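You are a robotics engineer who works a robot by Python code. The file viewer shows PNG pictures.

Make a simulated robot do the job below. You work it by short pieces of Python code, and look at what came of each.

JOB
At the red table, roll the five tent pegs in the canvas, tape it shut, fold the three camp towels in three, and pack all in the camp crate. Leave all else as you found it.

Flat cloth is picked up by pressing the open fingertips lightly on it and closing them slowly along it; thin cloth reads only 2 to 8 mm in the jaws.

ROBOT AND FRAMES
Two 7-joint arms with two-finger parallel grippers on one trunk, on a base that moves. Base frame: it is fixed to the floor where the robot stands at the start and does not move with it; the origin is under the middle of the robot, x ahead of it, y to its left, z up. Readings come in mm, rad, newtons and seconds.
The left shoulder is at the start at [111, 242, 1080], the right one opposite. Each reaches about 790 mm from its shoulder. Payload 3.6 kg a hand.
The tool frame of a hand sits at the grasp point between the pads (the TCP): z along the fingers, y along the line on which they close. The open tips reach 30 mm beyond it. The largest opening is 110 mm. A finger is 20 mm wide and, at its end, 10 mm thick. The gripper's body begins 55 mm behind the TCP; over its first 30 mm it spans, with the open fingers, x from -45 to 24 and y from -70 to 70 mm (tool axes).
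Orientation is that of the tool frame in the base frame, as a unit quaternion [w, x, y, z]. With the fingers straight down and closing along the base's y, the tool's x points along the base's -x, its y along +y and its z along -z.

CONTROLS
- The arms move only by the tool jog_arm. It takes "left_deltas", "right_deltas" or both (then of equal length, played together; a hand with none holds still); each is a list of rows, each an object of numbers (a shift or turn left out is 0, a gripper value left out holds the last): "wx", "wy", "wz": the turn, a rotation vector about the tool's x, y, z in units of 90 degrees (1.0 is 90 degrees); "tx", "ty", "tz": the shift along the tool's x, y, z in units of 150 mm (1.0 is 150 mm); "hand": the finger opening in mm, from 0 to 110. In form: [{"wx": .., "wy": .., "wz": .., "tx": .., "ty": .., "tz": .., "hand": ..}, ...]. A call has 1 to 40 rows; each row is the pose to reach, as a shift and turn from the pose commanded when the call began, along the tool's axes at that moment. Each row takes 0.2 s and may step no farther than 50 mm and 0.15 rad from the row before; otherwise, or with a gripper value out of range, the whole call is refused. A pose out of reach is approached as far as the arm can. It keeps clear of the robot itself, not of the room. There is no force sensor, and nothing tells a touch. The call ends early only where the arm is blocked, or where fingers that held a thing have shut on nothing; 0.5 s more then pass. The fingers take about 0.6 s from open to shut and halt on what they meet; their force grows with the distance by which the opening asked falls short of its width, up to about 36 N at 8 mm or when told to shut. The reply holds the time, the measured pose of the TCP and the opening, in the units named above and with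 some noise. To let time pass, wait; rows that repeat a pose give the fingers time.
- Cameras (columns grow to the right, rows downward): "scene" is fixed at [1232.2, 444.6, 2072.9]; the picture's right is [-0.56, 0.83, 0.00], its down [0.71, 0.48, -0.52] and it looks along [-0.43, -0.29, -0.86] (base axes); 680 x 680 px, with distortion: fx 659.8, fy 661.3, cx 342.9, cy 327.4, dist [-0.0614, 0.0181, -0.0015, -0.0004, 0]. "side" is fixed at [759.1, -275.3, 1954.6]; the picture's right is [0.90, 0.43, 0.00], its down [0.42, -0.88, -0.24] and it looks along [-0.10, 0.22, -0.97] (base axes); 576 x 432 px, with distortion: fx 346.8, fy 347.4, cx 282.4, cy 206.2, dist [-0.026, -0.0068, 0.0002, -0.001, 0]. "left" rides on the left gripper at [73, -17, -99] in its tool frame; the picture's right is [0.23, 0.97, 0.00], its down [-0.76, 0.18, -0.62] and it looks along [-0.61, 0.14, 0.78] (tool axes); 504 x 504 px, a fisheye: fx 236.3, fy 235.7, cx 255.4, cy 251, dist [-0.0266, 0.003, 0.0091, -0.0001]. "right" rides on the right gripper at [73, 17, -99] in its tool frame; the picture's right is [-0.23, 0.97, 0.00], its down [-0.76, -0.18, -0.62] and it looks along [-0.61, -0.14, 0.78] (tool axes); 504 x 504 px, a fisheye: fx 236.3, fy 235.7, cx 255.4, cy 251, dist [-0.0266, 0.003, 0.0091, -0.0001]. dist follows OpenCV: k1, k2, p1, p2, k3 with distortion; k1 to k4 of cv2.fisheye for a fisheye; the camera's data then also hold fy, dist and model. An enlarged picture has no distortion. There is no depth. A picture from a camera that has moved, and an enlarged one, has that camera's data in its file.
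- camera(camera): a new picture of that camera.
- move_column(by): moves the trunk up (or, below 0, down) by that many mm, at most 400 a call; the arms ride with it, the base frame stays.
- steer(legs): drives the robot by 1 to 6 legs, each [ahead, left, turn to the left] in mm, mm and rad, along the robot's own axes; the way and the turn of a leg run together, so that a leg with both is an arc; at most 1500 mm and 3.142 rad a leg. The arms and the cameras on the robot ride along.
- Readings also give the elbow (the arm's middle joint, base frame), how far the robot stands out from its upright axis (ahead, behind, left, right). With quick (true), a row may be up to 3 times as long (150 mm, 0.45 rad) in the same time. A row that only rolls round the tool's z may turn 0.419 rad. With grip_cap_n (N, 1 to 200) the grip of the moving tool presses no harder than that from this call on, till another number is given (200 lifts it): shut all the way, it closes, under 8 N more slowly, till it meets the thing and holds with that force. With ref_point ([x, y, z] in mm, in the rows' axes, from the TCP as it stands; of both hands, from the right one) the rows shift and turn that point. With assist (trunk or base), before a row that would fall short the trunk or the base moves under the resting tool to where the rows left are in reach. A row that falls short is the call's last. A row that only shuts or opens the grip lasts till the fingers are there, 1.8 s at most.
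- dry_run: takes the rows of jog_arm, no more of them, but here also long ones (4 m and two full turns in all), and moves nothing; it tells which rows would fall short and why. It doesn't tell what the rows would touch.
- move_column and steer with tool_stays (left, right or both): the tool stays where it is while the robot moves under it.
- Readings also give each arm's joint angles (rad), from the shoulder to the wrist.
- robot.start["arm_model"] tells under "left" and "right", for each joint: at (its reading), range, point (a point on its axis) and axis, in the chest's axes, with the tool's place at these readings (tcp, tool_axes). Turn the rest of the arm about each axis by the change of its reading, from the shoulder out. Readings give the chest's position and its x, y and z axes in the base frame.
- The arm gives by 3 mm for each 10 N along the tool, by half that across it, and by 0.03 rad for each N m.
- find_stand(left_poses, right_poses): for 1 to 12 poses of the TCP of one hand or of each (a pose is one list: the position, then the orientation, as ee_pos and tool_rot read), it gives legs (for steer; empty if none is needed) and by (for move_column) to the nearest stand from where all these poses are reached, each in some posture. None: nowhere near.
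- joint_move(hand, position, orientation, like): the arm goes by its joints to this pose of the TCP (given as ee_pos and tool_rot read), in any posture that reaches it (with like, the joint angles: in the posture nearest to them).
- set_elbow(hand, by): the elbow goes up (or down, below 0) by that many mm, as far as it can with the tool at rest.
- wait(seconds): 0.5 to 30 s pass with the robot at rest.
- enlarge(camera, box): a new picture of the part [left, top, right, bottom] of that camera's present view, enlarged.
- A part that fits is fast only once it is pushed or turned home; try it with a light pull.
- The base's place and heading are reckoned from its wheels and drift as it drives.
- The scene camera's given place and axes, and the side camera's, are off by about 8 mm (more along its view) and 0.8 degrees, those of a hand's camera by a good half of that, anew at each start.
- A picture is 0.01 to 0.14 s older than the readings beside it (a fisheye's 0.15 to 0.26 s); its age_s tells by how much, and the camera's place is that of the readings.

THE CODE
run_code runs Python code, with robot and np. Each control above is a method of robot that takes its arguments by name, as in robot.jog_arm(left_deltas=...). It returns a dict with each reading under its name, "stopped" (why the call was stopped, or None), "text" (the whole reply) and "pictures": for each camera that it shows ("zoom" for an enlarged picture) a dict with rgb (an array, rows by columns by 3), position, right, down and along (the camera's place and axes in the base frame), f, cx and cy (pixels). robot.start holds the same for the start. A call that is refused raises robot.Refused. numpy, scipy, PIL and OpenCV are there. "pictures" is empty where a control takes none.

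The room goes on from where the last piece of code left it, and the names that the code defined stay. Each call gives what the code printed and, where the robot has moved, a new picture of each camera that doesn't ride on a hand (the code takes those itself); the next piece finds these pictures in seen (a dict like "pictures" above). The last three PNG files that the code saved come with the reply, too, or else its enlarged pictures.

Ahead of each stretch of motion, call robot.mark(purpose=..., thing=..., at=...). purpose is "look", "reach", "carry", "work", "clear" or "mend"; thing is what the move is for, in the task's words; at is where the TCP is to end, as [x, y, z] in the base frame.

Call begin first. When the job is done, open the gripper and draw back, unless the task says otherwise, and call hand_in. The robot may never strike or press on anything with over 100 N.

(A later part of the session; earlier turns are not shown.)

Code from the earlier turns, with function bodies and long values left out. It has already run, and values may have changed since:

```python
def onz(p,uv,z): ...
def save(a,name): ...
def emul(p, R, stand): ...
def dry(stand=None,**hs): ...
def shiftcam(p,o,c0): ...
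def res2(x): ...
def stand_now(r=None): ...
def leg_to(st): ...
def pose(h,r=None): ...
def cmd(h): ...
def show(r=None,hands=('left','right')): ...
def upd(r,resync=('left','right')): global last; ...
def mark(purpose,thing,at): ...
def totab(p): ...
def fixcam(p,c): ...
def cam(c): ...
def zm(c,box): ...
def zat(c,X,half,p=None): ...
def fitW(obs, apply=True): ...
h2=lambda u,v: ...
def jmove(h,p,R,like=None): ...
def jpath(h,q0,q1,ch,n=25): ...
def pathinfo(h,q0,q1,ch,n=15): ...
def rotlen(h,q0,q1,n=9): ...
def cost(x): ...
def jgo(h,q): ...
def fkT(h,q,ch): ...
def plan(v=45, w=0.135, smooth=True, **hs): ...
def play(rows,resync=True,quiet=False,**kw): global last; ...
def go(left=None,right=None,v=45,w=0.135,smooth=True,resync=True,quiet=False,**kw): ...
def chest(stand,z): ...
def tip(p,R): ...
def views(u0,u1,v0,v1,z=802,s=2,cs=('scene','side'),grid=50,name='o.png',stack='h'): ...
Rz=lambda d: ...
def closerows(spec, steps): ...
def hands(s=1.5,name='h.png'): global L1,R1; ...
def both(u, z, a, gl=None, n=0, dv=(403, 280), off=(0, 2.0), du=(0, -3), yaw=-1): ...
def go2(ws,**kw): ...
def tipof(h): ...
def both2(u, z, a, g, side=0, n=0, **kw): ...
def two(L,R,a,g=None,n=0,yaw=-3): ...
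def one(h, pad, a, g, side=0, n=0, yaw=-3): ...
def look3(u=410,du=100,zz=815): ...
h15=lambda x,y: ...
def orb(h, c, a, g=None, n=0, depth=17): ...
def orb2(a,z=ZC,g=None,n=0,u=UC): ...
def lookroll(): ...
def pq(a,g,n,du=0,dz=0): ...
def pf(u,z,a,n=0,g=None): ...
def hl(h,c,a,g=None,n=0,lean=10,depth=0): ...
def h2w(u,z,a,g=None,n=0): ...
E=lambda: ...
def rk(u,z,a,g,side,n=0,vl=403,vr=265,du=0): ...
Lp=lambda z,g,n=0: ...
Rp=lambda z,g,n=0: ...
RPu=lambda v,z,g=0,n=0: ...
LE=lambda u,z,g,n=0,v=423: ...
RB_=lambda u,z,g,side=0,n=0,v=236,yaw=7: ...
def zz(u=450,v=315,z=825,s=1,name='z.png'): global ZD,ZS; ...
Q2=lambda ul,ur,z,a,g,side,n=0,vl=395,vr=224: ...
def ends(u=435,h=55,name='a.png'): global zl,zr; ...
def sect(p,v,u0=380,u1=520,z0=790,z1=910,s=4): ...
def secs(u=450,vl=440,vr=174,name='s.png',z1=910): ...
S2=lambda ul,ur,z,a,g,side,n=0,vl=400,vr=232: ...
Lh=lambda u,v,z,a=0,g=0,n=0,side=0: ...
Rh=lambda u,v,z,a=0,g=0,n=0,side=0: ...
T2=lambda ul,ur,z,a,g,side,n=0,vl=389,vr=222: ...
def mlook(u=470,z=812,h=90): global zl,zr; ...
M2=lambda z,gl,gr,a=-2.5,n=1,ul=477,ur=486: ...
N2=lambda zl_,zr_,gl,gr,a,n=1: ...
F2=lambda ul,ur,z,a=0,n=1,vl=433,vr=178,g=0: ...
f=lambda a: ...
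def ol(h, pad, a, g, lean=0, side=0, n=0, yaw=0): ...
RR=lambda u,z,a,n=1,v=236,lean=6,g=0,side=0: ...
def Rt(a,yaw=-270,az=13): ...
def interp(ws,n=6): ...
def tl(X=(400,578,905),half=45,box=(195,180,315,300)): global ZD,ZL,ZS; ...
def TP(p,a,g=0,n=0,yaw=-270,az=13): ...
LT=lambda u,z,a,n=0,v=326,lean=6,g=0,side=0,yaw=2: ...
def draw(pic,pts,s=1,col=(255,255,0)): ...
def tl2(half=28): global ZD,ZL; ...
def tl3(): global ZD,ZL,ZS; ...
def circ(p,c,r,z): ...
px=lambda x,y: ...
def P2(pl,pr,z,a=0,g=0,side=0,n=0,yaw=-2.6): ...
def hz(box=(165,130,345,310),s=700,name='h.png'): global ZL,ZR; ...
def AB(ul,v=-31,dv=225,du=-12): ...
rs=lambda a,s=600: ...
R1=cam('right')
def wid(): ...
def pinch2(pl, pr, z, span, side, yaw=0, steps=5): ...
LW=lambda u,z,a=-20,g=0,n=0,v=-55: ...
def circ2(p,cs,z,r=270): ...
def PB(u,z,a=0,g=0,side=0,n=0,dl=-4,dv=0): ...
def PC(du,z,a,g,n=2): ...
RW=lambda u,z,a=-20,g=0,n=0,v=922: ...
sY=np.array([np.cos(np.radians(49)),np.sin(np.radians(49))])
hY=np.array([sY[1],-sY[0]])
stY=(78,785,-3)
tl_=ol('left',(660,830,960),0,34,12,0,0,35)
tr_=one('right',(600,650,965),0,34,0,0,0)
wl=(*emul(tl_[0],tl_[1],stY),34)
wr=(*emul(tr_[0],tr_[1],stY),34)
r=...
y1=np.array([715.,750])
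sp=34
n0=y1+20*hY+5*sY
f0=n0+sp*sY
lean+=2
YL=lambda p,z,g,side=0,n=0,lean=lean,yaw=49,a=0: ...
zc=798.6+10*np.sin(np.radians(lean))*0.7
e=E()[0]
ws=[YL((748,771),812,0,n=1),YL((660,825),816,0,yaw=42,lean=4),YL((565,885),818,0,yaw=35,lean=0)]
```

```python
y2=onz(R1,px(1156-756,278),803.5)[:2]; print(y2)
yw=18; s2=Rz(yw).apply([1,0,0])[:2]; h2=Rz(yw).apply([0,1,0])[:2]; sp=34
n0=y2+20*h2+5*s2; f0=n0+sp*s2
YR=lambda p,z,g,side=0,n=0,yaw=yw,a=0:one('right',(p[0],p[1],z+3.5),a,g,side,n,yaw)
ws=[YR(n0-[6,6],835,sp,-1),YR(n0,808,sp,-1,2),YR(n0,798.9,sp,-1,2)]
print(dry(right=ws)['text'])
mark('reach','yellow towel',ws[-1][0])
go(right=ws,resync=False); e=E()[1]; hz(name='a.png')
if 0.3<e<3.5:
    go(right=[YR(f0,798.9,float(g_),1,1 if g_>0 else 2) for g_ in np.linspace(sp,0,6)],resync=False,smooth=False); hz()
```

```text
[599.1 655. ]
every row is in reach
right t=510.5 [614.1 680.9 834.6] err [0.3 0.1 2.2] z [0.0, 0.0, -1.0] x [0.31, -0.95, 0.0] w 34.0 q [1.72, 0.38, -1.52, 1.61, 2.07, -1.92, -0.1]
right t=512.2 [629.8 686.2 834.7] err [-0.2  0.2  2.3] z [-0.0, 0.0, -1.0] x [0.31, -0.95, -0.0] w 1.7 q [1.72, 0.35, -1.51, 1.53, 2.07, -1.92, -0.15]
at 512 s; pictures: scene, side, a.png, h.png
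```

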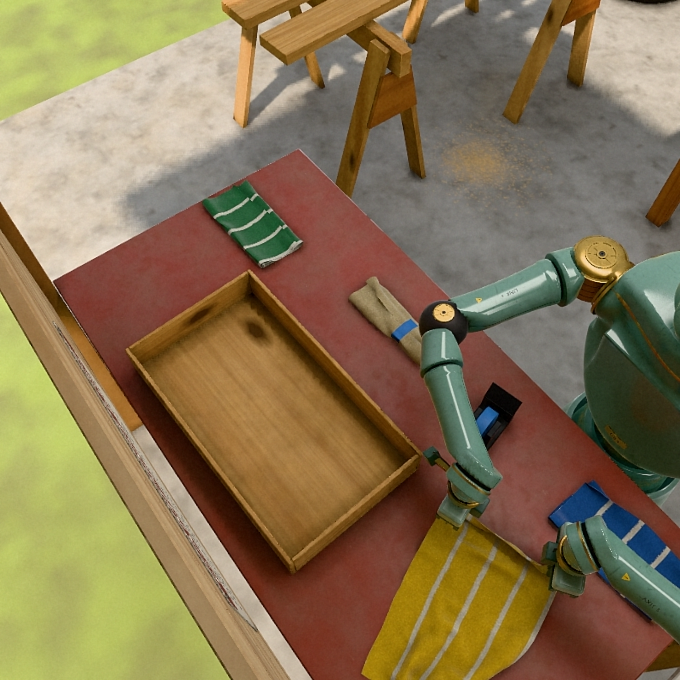

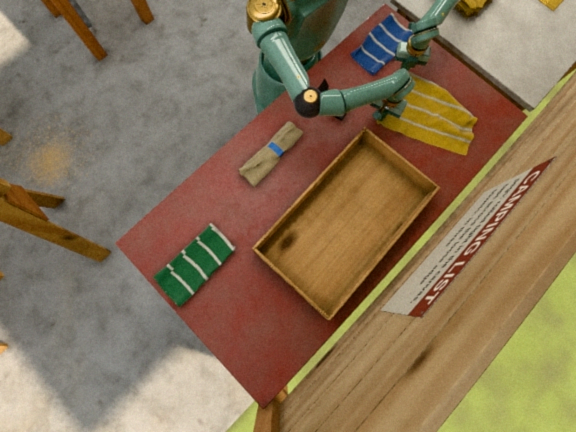

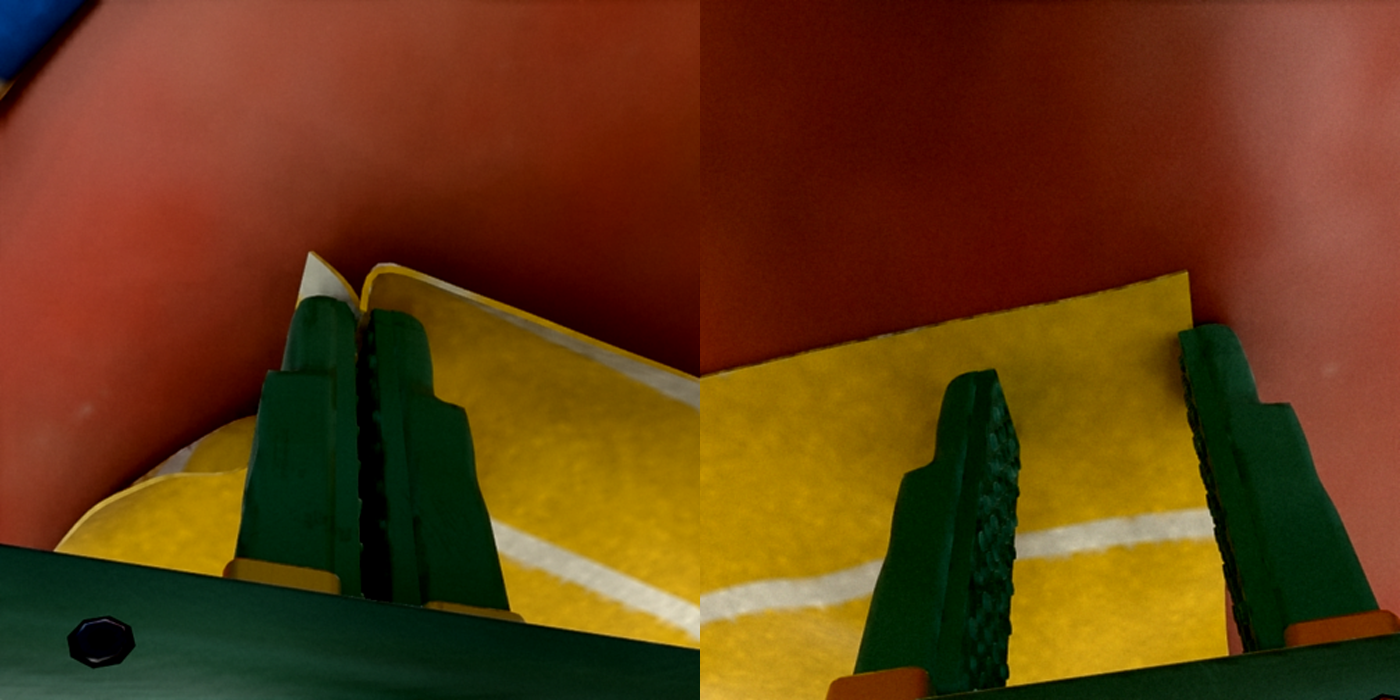

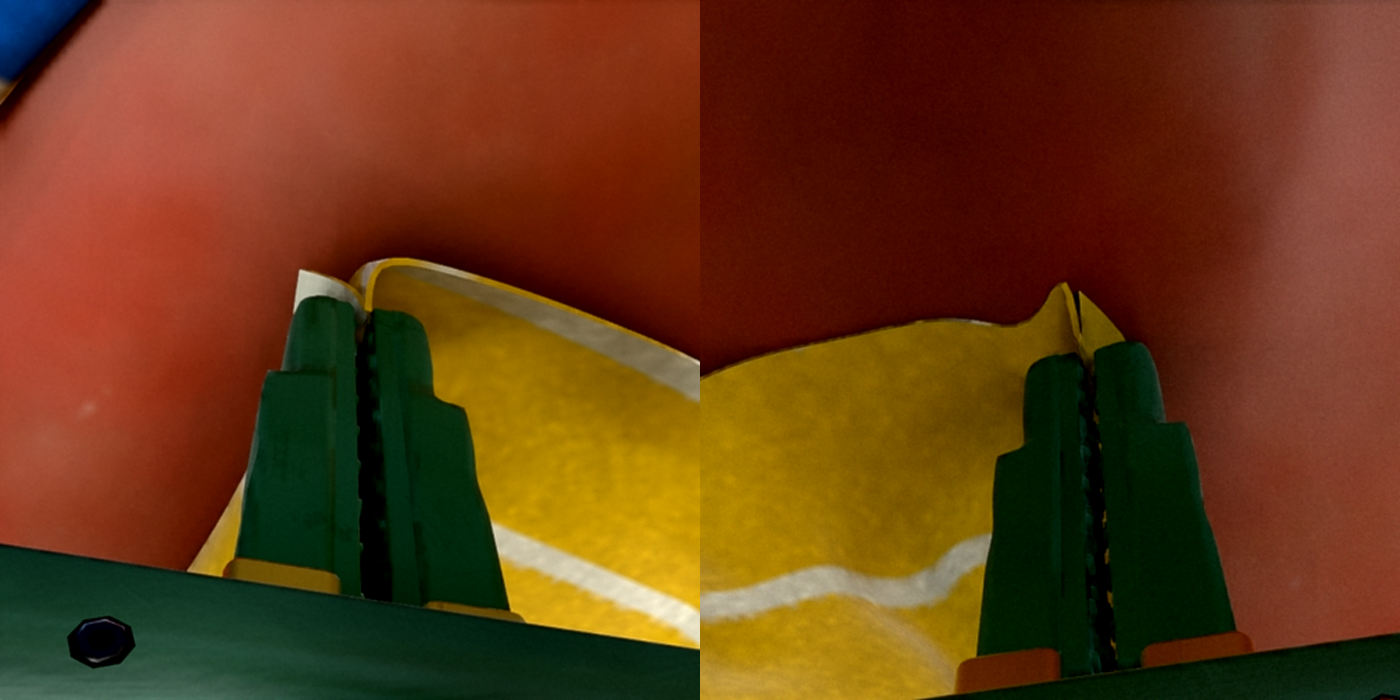

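```python
def PY(u,z,a=0,g=0,n=0,v=802,half=110,yaw=0,side=0):
    d=Rz(yaw).apply([0,half,0])[:2]; c=np.array([u,v]); return P2(c+d,c-d,z,a,g,side,n,yaw)
ws=[PY(605,850,0,v=790,half=107,yaw=17),PY(650,950,12,v=798,half=109,yaw=8),PY(720,1070,32),PY(785,1182,52)]
ws2=[PY(770,1140,46),PY(660,1030,28),PY(560,930,8),PY(500,890,0),PY(560,860,-15),PY(610,817,-28)]
print(dry(left=[w[0] for w in ws+ws2],right=[w[1] for w in ws+ws2])['text'])
mark('work','yellow towel',ws[-1][0][0])
go2(ws,resync=False,v=34)
hands(); ZS=zat('scene',(780,800,1000),130); ZD=zat('side',(780,800,1000),90); save(np.hstack([rs(ZS['rgb'],700),rs(ZD['rgb'],700)]),'a.png')
```

```text
every row is in reach
left t=515.7 [ 761.3  909.3 1201.4] err [-0.1 -2.7  0.9] z [0.78, -0.0, -0.62] x [0.0, 1.0, 0.0] w 2.0 q [2.11, 0.46, -1.1, 1.45, 1.65, -2.05, -0.02]
right t=515.7 [ 763.3  692.6 1203. ] err [ 2.   0.6 -1. ] z [0.78, 0.01, -0.62] x [0.0, -1.0, -0.01] w 1.7 q [2.24, 0.21, -1.31, 1.21, 1.65, -1.79, -0.1]
at 517 s; pictures: scene, side, h.png, a.png
```

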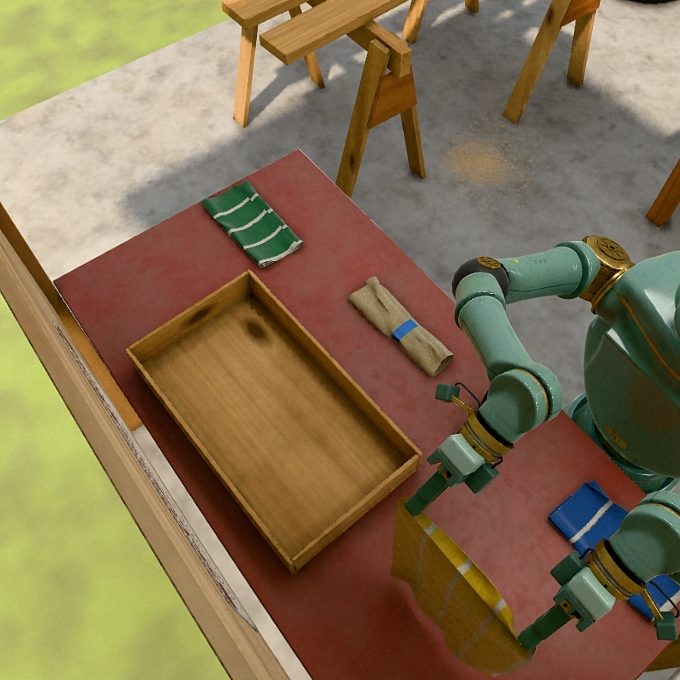

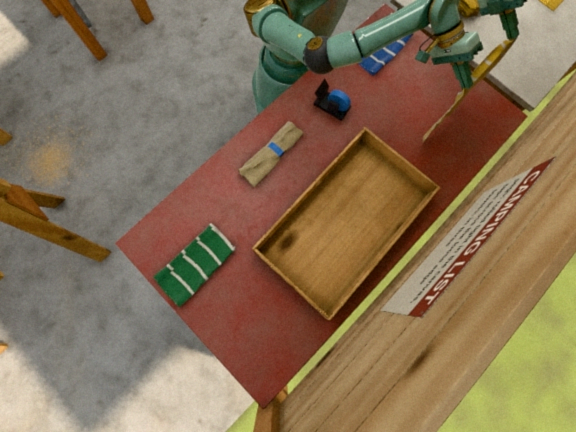

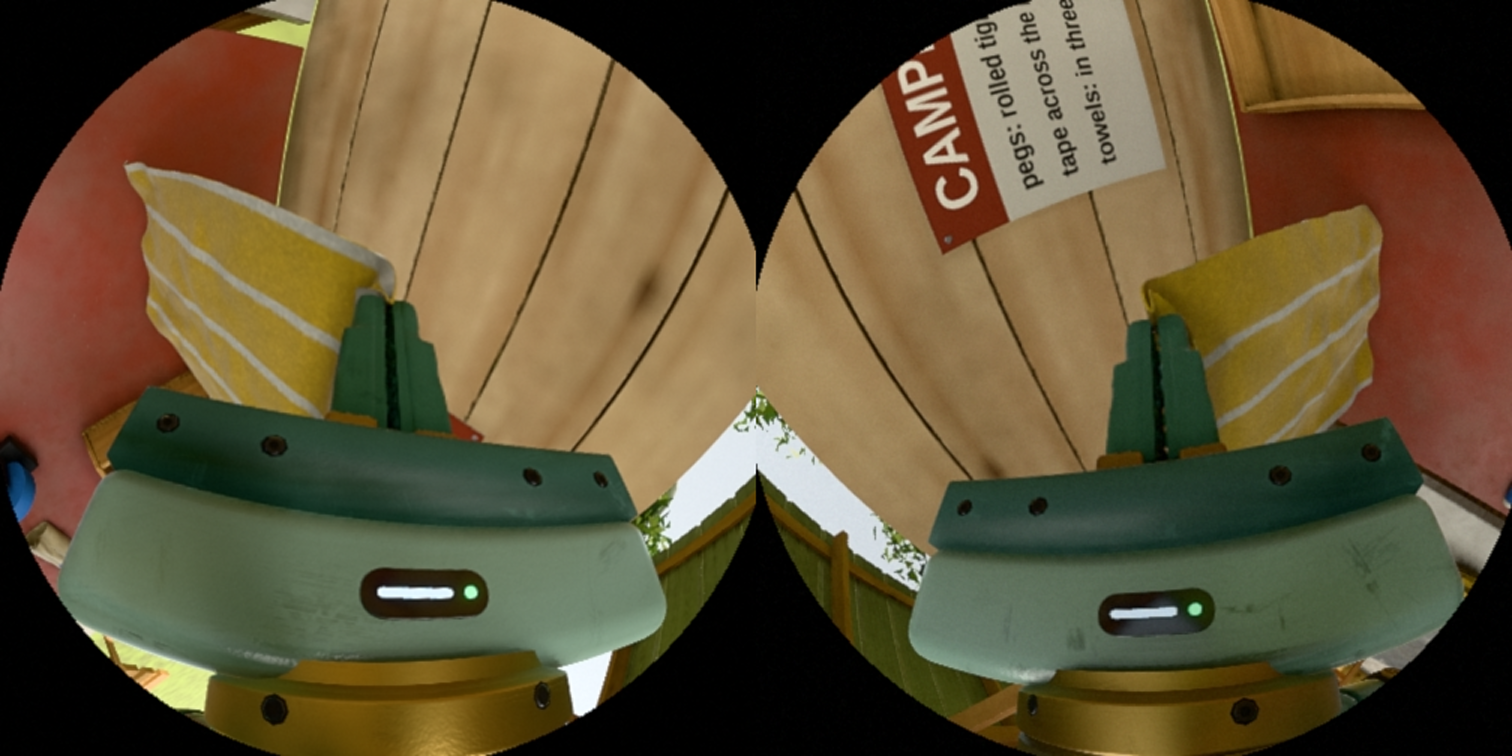

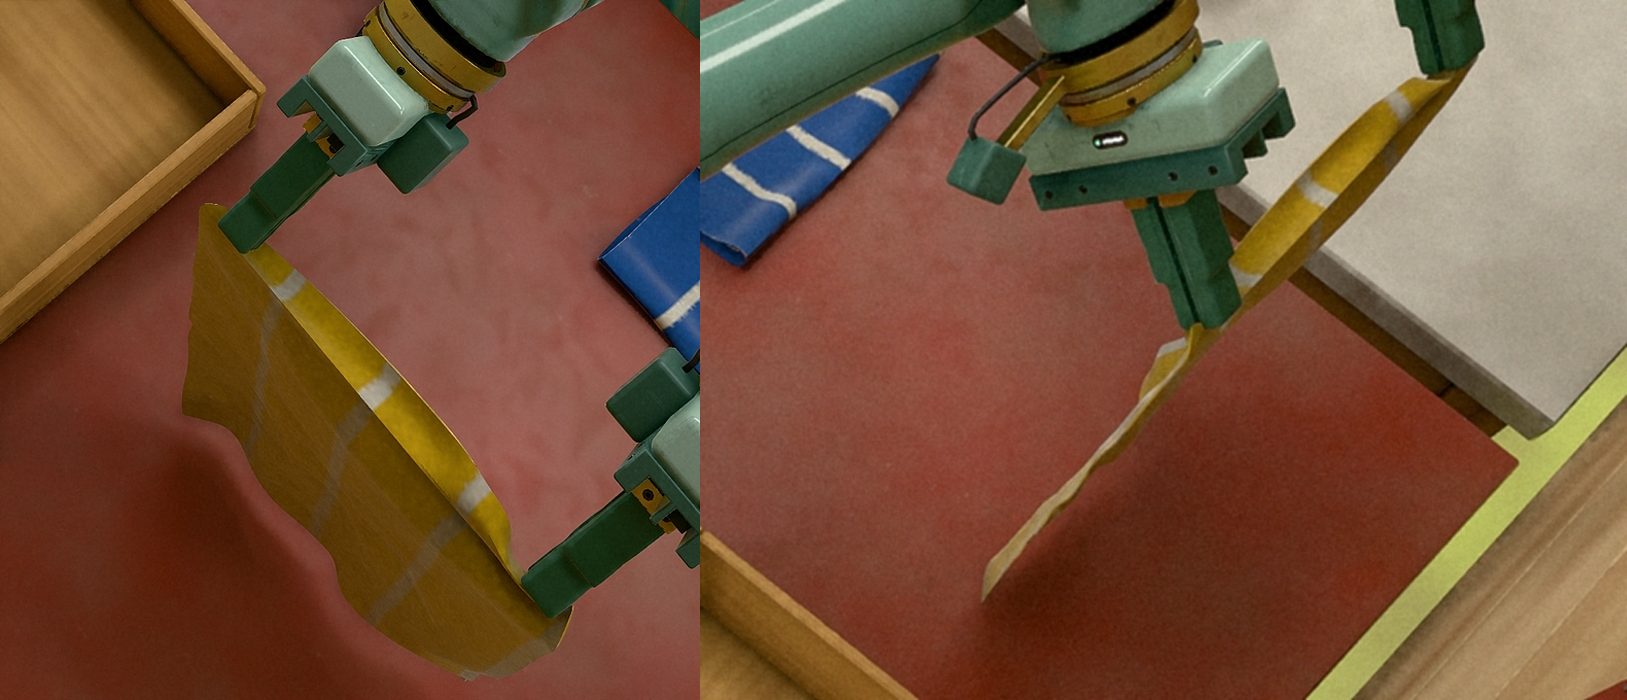

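```python
ws=[PY(778,1160,49,half=109),PY(735,1132,42,half=109),PY(645,1045,28,half=109),PY(565,962,12,half=109),PY(497,897,0,half=109)]
mark('work','yellow towel',ws[-1][0][0])
go2(ws,resync=False,v=30)
hands(); views(460,840,620,1000,z=803,s=2,cs=('scene','side'),grid=20,name='o.png'); views(460,840,620,1000,z=803,s=2,cs=('left','right'),grid=20,name='o2.png')
```

```text
left t=520.4 [497.6 910.3 926.9] err [ 0.6 -0.7 -0.1] z [-0.0, 0.0, -1.0] x [-0.0, 1.0, 0.0] w 2.0 q [1.95, 0.76, -1.49, 2.25, 2.4, -2.02, 0.66]
right t=520.4 [497.8 693.4 929.8] err [ 0.8  0.4 -0.7] z [-0.0, 0.0, -1.0] x [-0.0, -1.0, -0.0] w 1.7 q [2.05, 0.46, -1.59, 2.07, 2.36, -1.87, 0.57]
at 521 s; pictures: scene, side, h.png, o.png, o2.png
```

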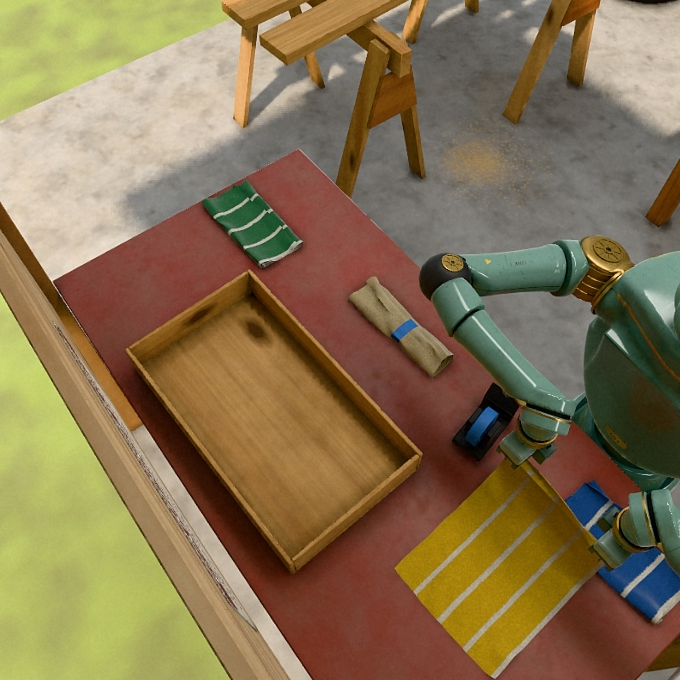

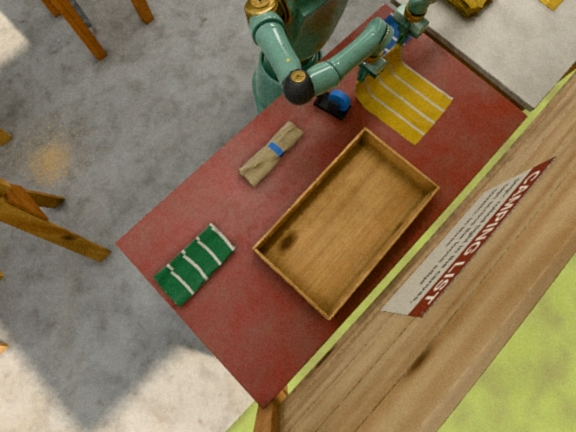

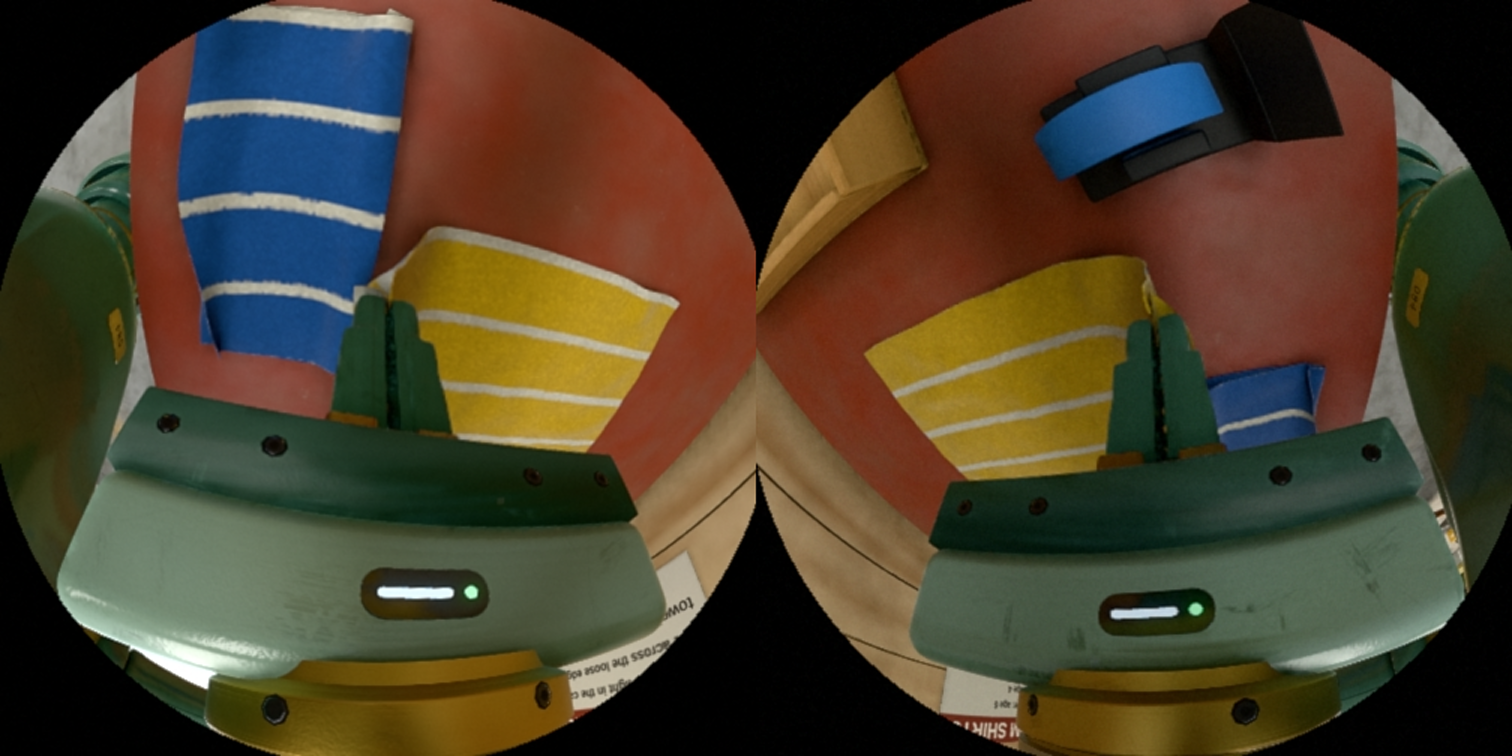

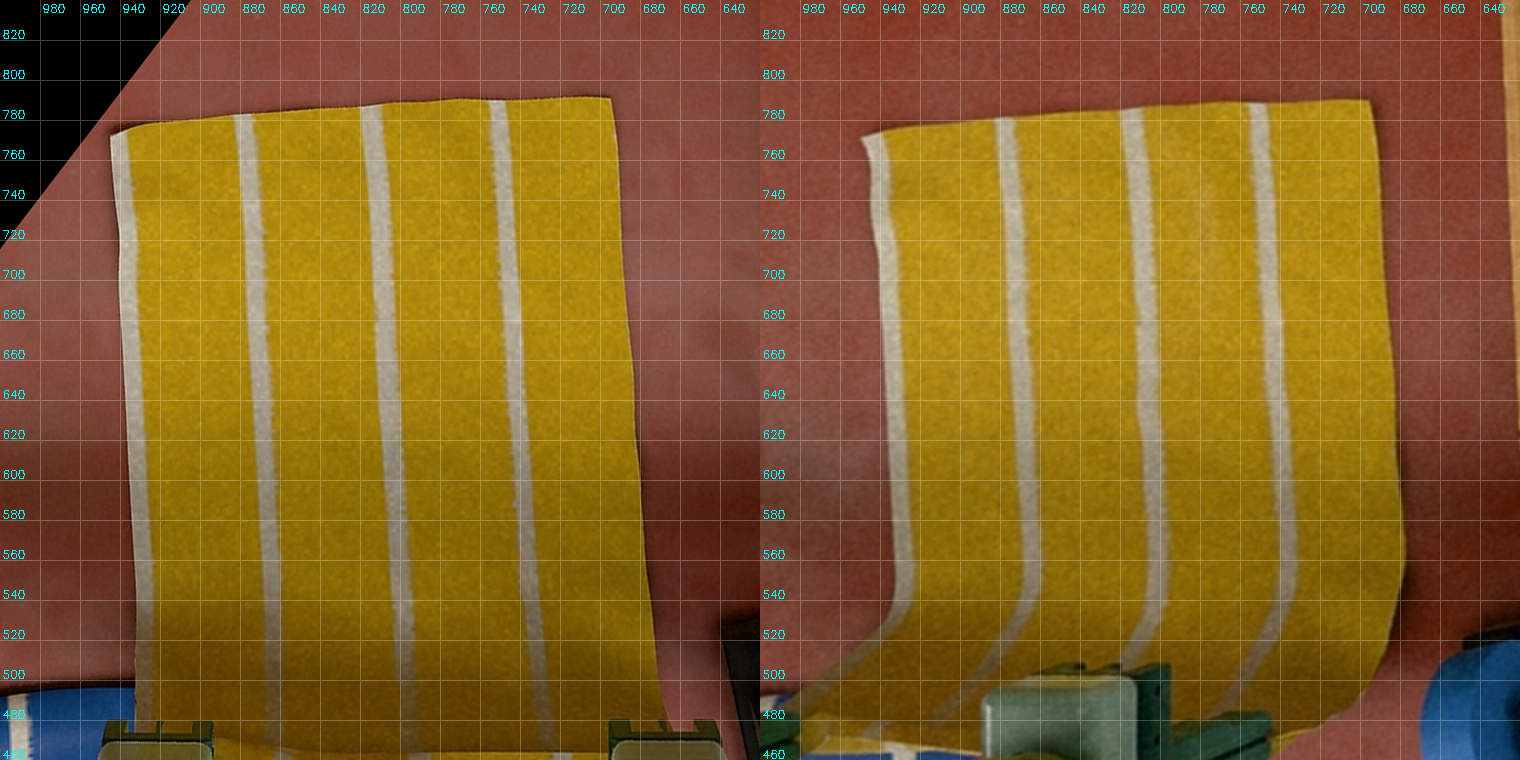

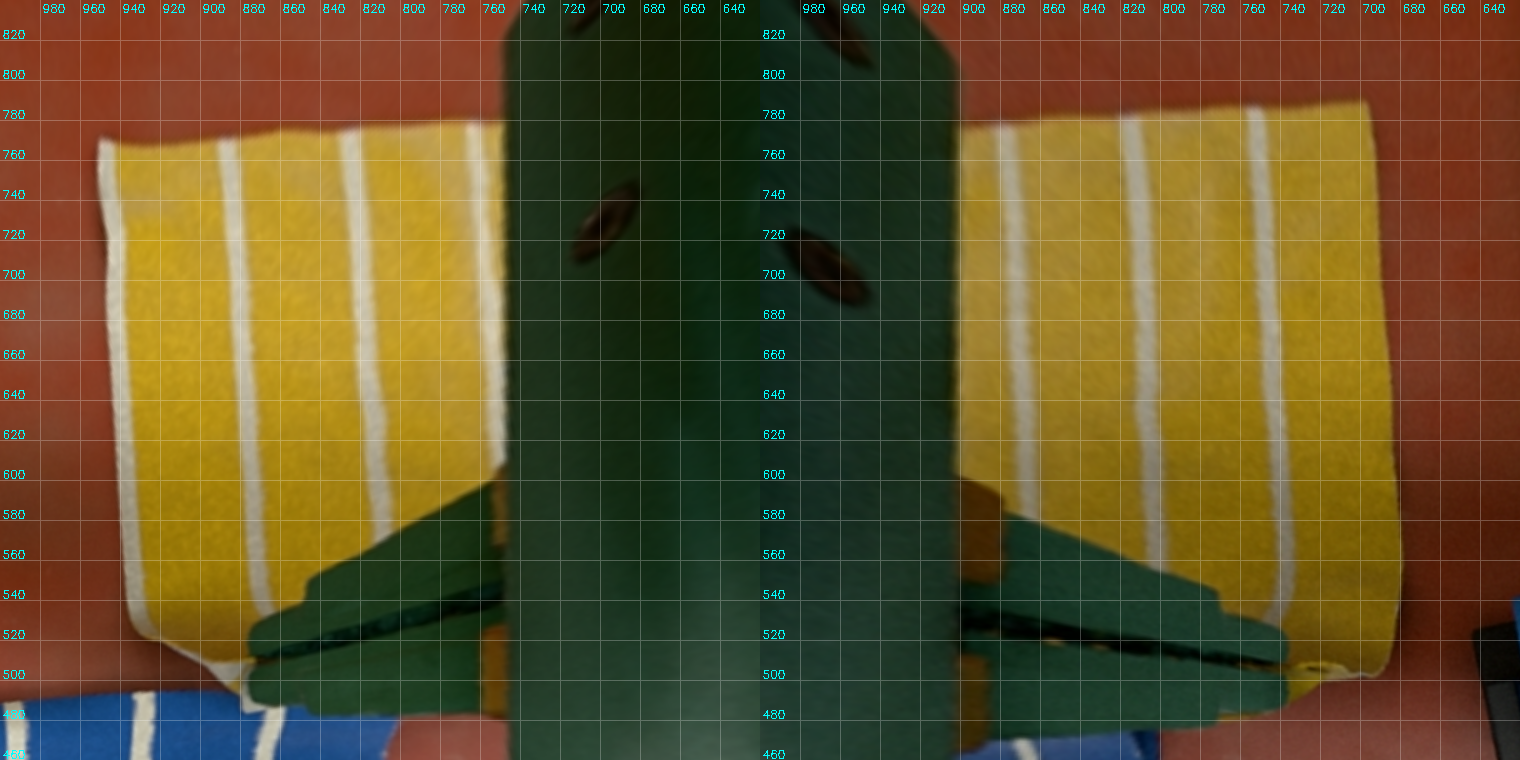

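```python
k=dict(v=813.5,half=109.5,yaw=4.5)
ws=[PY(520,880,-10,v=805,half=109,yaw=2),PY(562,852,-20,v=810,half=109.5,yaw=4),PY(588,826,-27,n=2,**k),PY(603,817,-28,n=2,**k)]
mark('work','yellow towel',ws[-1][0][0])
go2(ws,resync=False,v=30,quiet=True)
mark('clear','yellow towel',PY(632,848,-6,**k)[0][0])
go2([PY(605,819,-22,22,2,**k),PY(621,828,-14,26,2,**k),PY(634,848,-6,32,2,**k)],resync=False,v=32,smooth=False)
views(460,840,620,1000,z=803,s=2,cs=('scene','side'),grid=20,name='o.png'); views(460,840,620,1000,z=803,s=2,cs=('left','right'),grid=20,name='o2.png')
```

```text
left t=525.0 [629.  922.3 878.5] err [ 0.5 -0.6  0.7] z [-0.1, -0.0, -0.99] x [-0.08, 1.0, 0.0] w 32.0 q [1.78, 0.63, -1.46, 1.66, 2.33, -2.08, 0.3]
right t=525.0 [645.7 704.  880.6] err [ 0.  -0.5 -0.7] z [-0.11, -0.01, -0.99] x [0.07, -1.0, 0.0] w 31.7 q [1.88, 0.22, -1.59, 1.3, 2.35, -2.0, 0.03]
at 525 s; pictures: scene, side, o.png, o2.png
```

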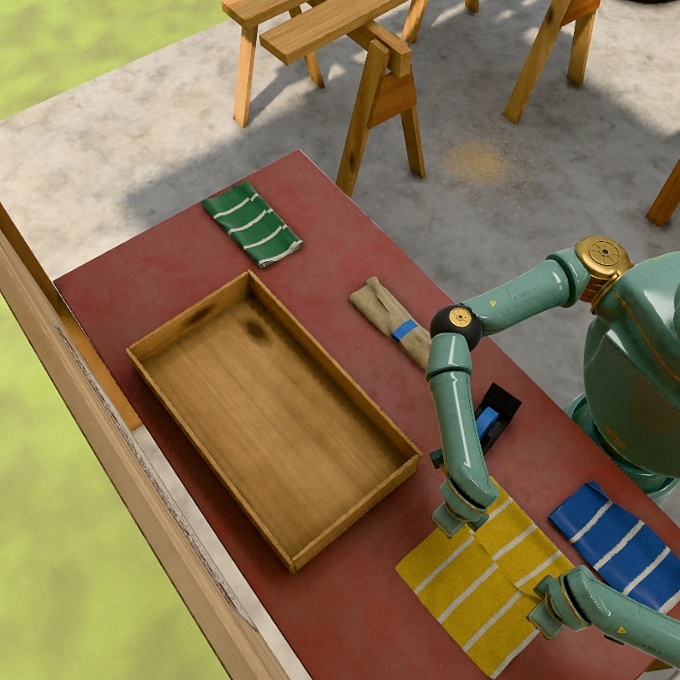

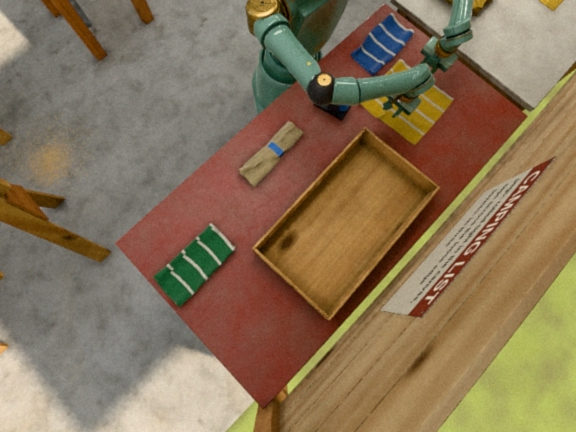

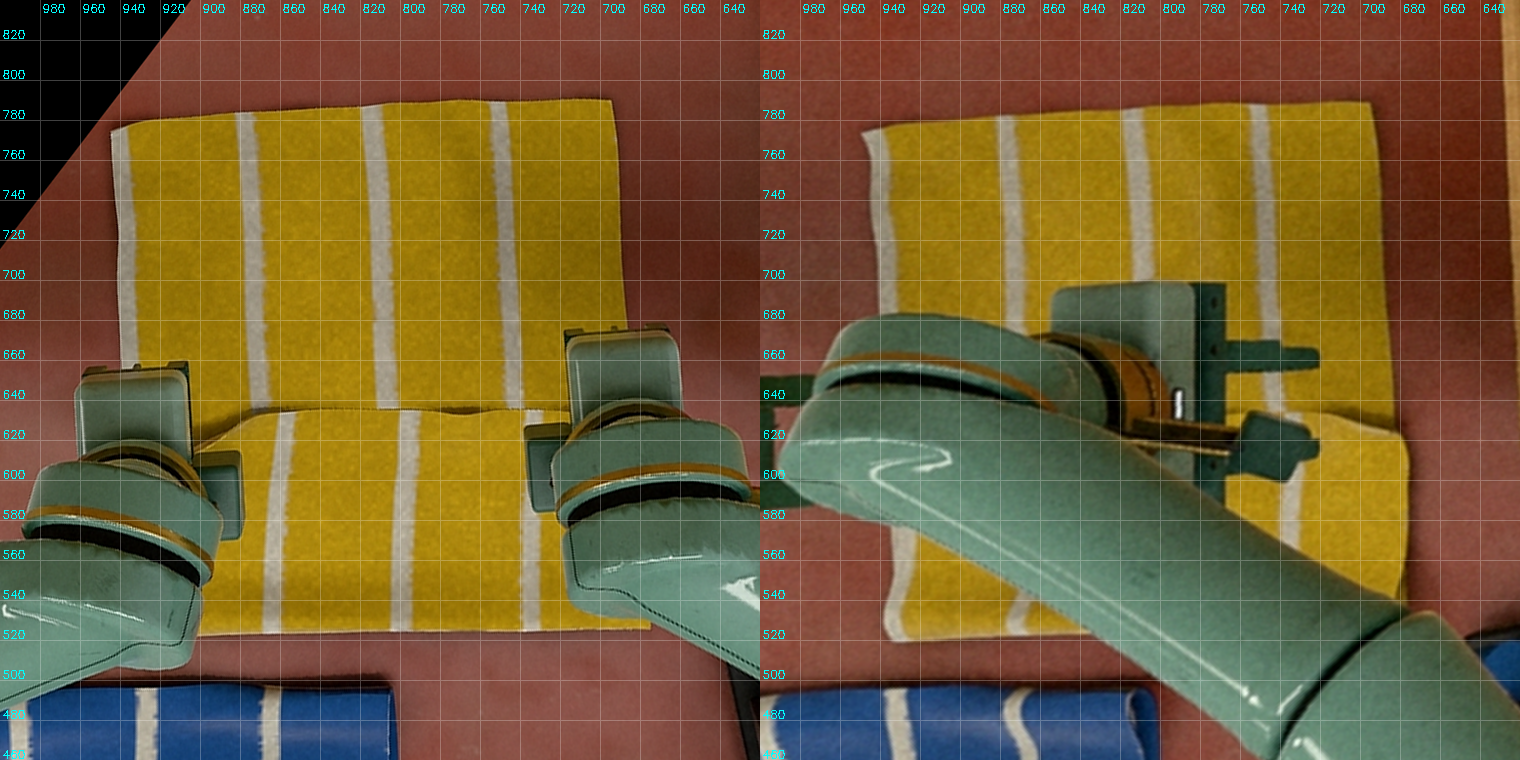

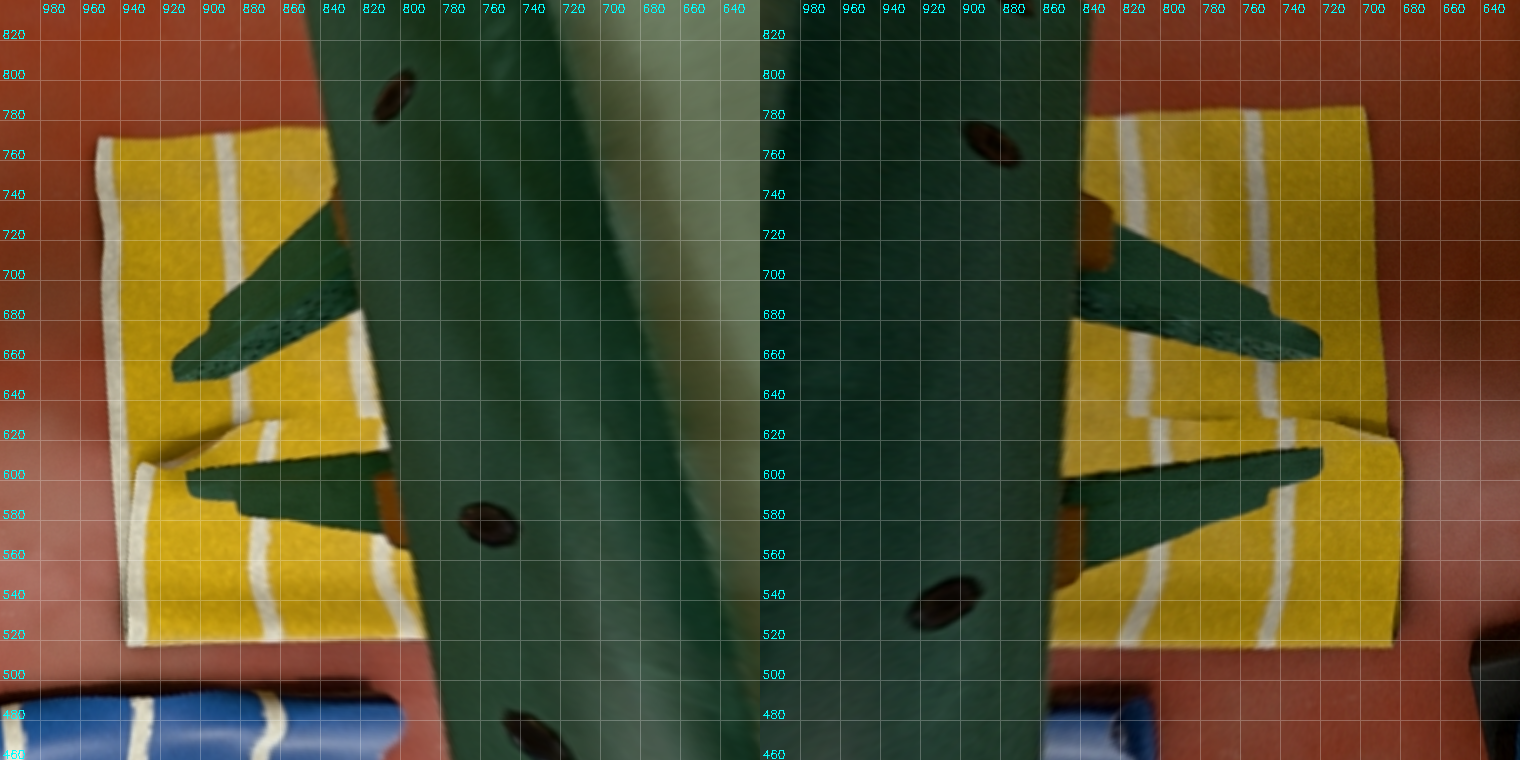

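```python
hz((150,110,330,290))
```

```text
at 525 s; pictures: h.png
```

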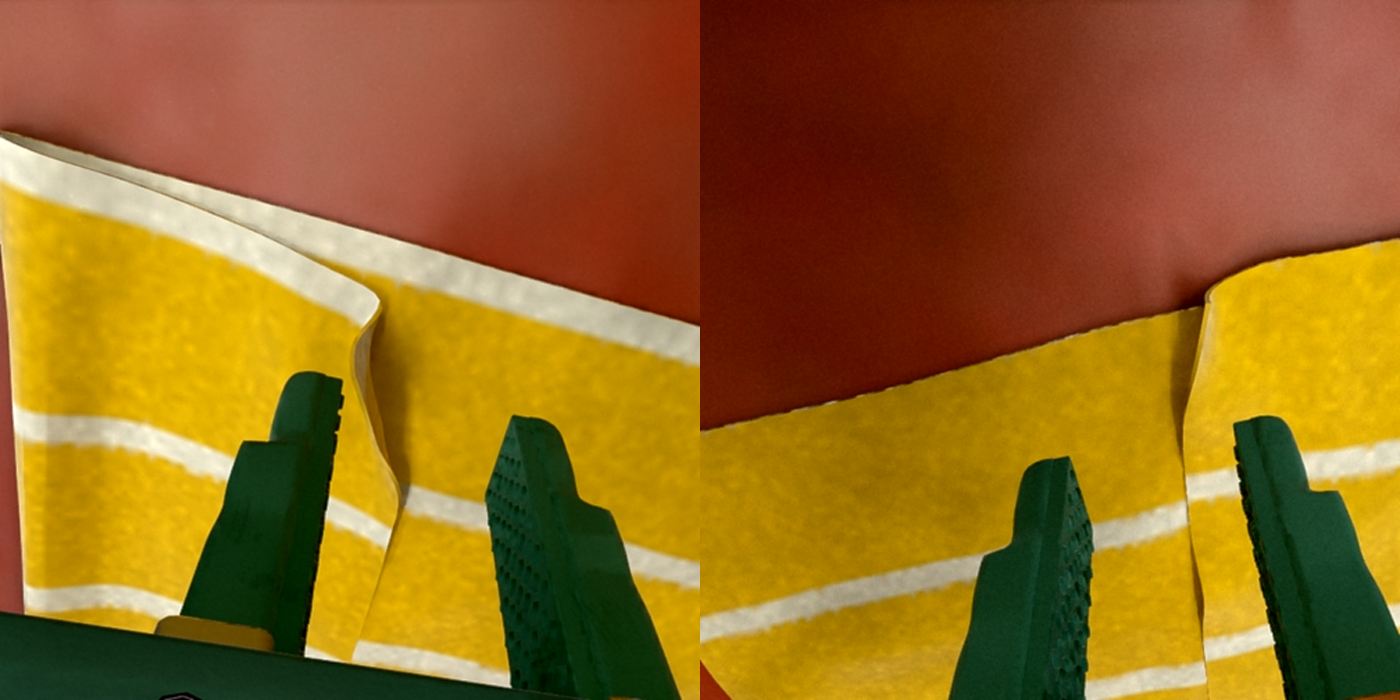

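```python
def PS(u,z,a,g,n=2): return P2((u-4,918),(u+6,697),z,a,g,-1,n,2)
sp=34; fl,fr=np.array([766.,931]),np.array([781.5,717]); e3=Rz(3).apply([1,0,0])[:2]; nl,nr=fl-sp*e3,fr-sp*e3
ws=[PS(592,830,6,50),PS(590,807,6,50),PS(615,806.5,6,48),PS(648,806.5,6,44,3),PS(690,826,2,36),P2(fl,fr,815,0,sp,1,2,3)]
print(dry(left=[w[0] for w in ws],right=[w[1] for w in ws])['text'])
mark('work','yellow towel',ws[3][0][0])
go2(ws,resync=False,v=32)
views(460,840,620,1000,z=803,s=2,cs=('scene','side'),grid=20,name='o.png'); hands()
```

```text
right hand would fall short: row 6 (row 6: the arm is stretched; short by 8.0 mm and 0.0 rad; the last pose is in reach with the trunk moved by -150.0 mm; with assist the robot looks for a place from which the rows are in reach)
time: 528.6
left_ee_pos: [1016.0, 631.3, 845.7]
left_tool_rot: [-0.002, 0.801, 0.598, 0.001]
left_width: 34.0
left_joint angles: [1.689, 0.391, -1.351, 1.056, 2.03, -2.009, -0.154]
left_elbow: [844.9, 864.1, 1024.0]
right_ee_pos: [951.1, 424.8, 848.9]
right_tool_rot: [0.001, -0.598, 0.802, 0.0]
right_width: 33.7
right_joint angles: [1.791, -0.241, -1.473, 0.248, 2.047, -1.871, -0.597]
right_elbow: [660.9, 428.0, 1050.0]
right hand out of reach, approached as far as the arm can: row 14 (row 14: the arm is stretched; short by 8.0 mm and 0.0 rad)
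left joints allow a turn about the tool's z of: [2.967, -3.316]
right joints allow a turn about the tool's z of: [3.665, -2.443]
trunk travel left (down, up): [-182.0, 581.0]
robot x, y, heading: [333.2, 718.2, -0.404]
stands out: [740.0, 330.0, 410.0, 310.0]
chest position: [424.7, 678.4, 1069.2]
chest axes: [[0.887, -0.3725, -0.2728], [0.3872, 0.
left t=528.6 [749.8 929.5 845.7] err [ 0.8 -0.6  0.7] z [-0.0, 0.0, -1.0] x [-0.05, 1.0, 0.0] w 34.0 q [1.69, 0.39, -1.35, 1.06, 2.03, -2.01, -0.15]
right t=528.6 [757.2 713.2 848.9] err [-7.3 -2.9  0.4] z [0.0, 0.0, -1.0] x [0.05, -1.0, -0.0] w 33.7 q [1.79, -0.24, -1.47, 0.25, 2.05, -1.87, -0.6]
Traceback (most recent call last):
  File "code253", line 6, in <module>
    go2(ws,resync=False,v=32)
    ~~~^^^^^^^^^^^^^^^^^^^^^^
  File "code44", line 6, in go2
    def go2(ws,**kw): return go(left=[w[0] for w in ws],right=[w[1] for w in ws],**kw)
                             ~~^^^^^^^^^^^^^^^^^^^^^^^^^^^^^^^^^^^^^^^^^^^^^^^^^^^^^^^
  File "code26", line 50, in go
    return play(plan(v,w,smooth,left=left,right=right),resync,quiet,**kw)
  File "code26", line 45, in play
    print(r['text'][:900]); show(r,tuple(rows)); sync(r,tuple(rows)); raise RuntimeError('ended early: %s'%r.get('stopped'))
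                                                                      ^^^^^^^^^^^^^^^^^^^^^^^^^^^^^^^^^^^^^^^^^^^^^^^^^^^^^^
RuntimeError: ended early: None
at 529 s; pictures: scene, side
```

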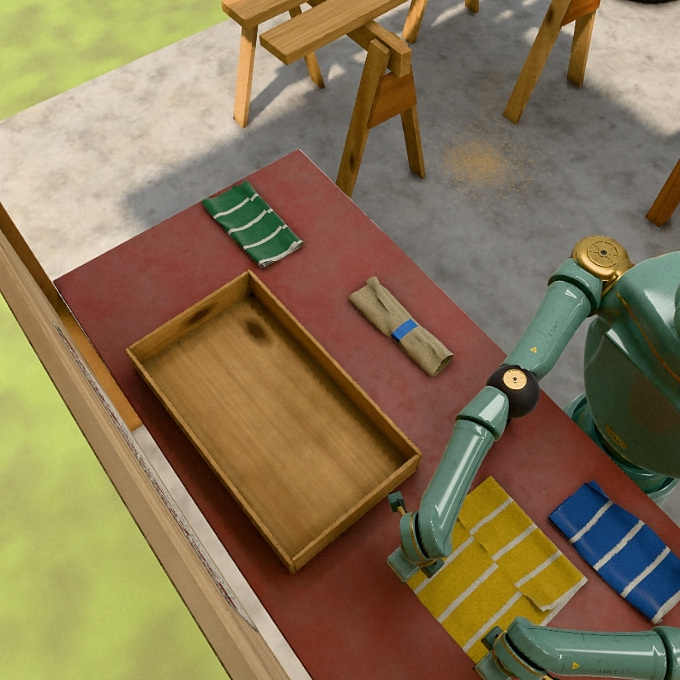

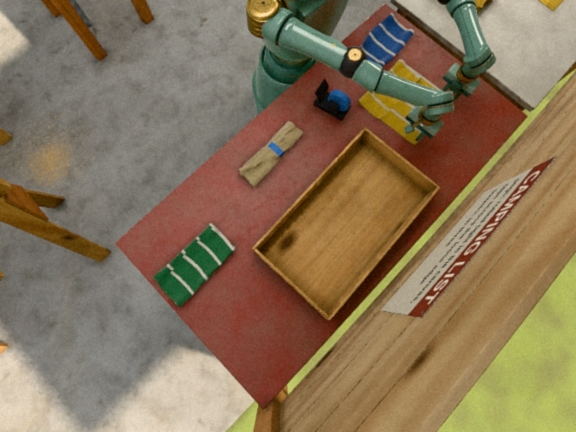

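```python
mark('reach','yellow towel',P2(fl,fr,800,0,sp,1,2,3)[1][0])
r=robot.steer(legs=[[0,0,0.11]],tool_stays='both'); upd(r); print(r['stopped'],stand_now()); show()
views(460,840,620,1000,z=803,s=2,cs=('scene','side'),grid=20,name='o.png'); views(640,840,620,1000,z=802,s=2,cs=('left','right'),grid=20,name='o2.png')
```

```text
None [ 79.  785.7   2.9]
left t=530.1 [750.3 929.7 846. ] err [0. 0. 0.] z [-0.0, 0.01, -1.0] x [-0.05, 1.0, 0.01] w 34.0 q [1.71, 0.14, -1.34, 0.78, 1.98, -2.0, -0.29]
right t=530.1 [757.1 712.6 849.2] err [0. 0. 0.] z [0.01, 0.0, -1.0] x [0.05, -1.0, -0.0] w 33.7 q [1.76, 0.16, -1.47, 0.83, 2.07, -1.92, -0.28]
at 530 s; pictures: scene, side, o.png, o2.png
```

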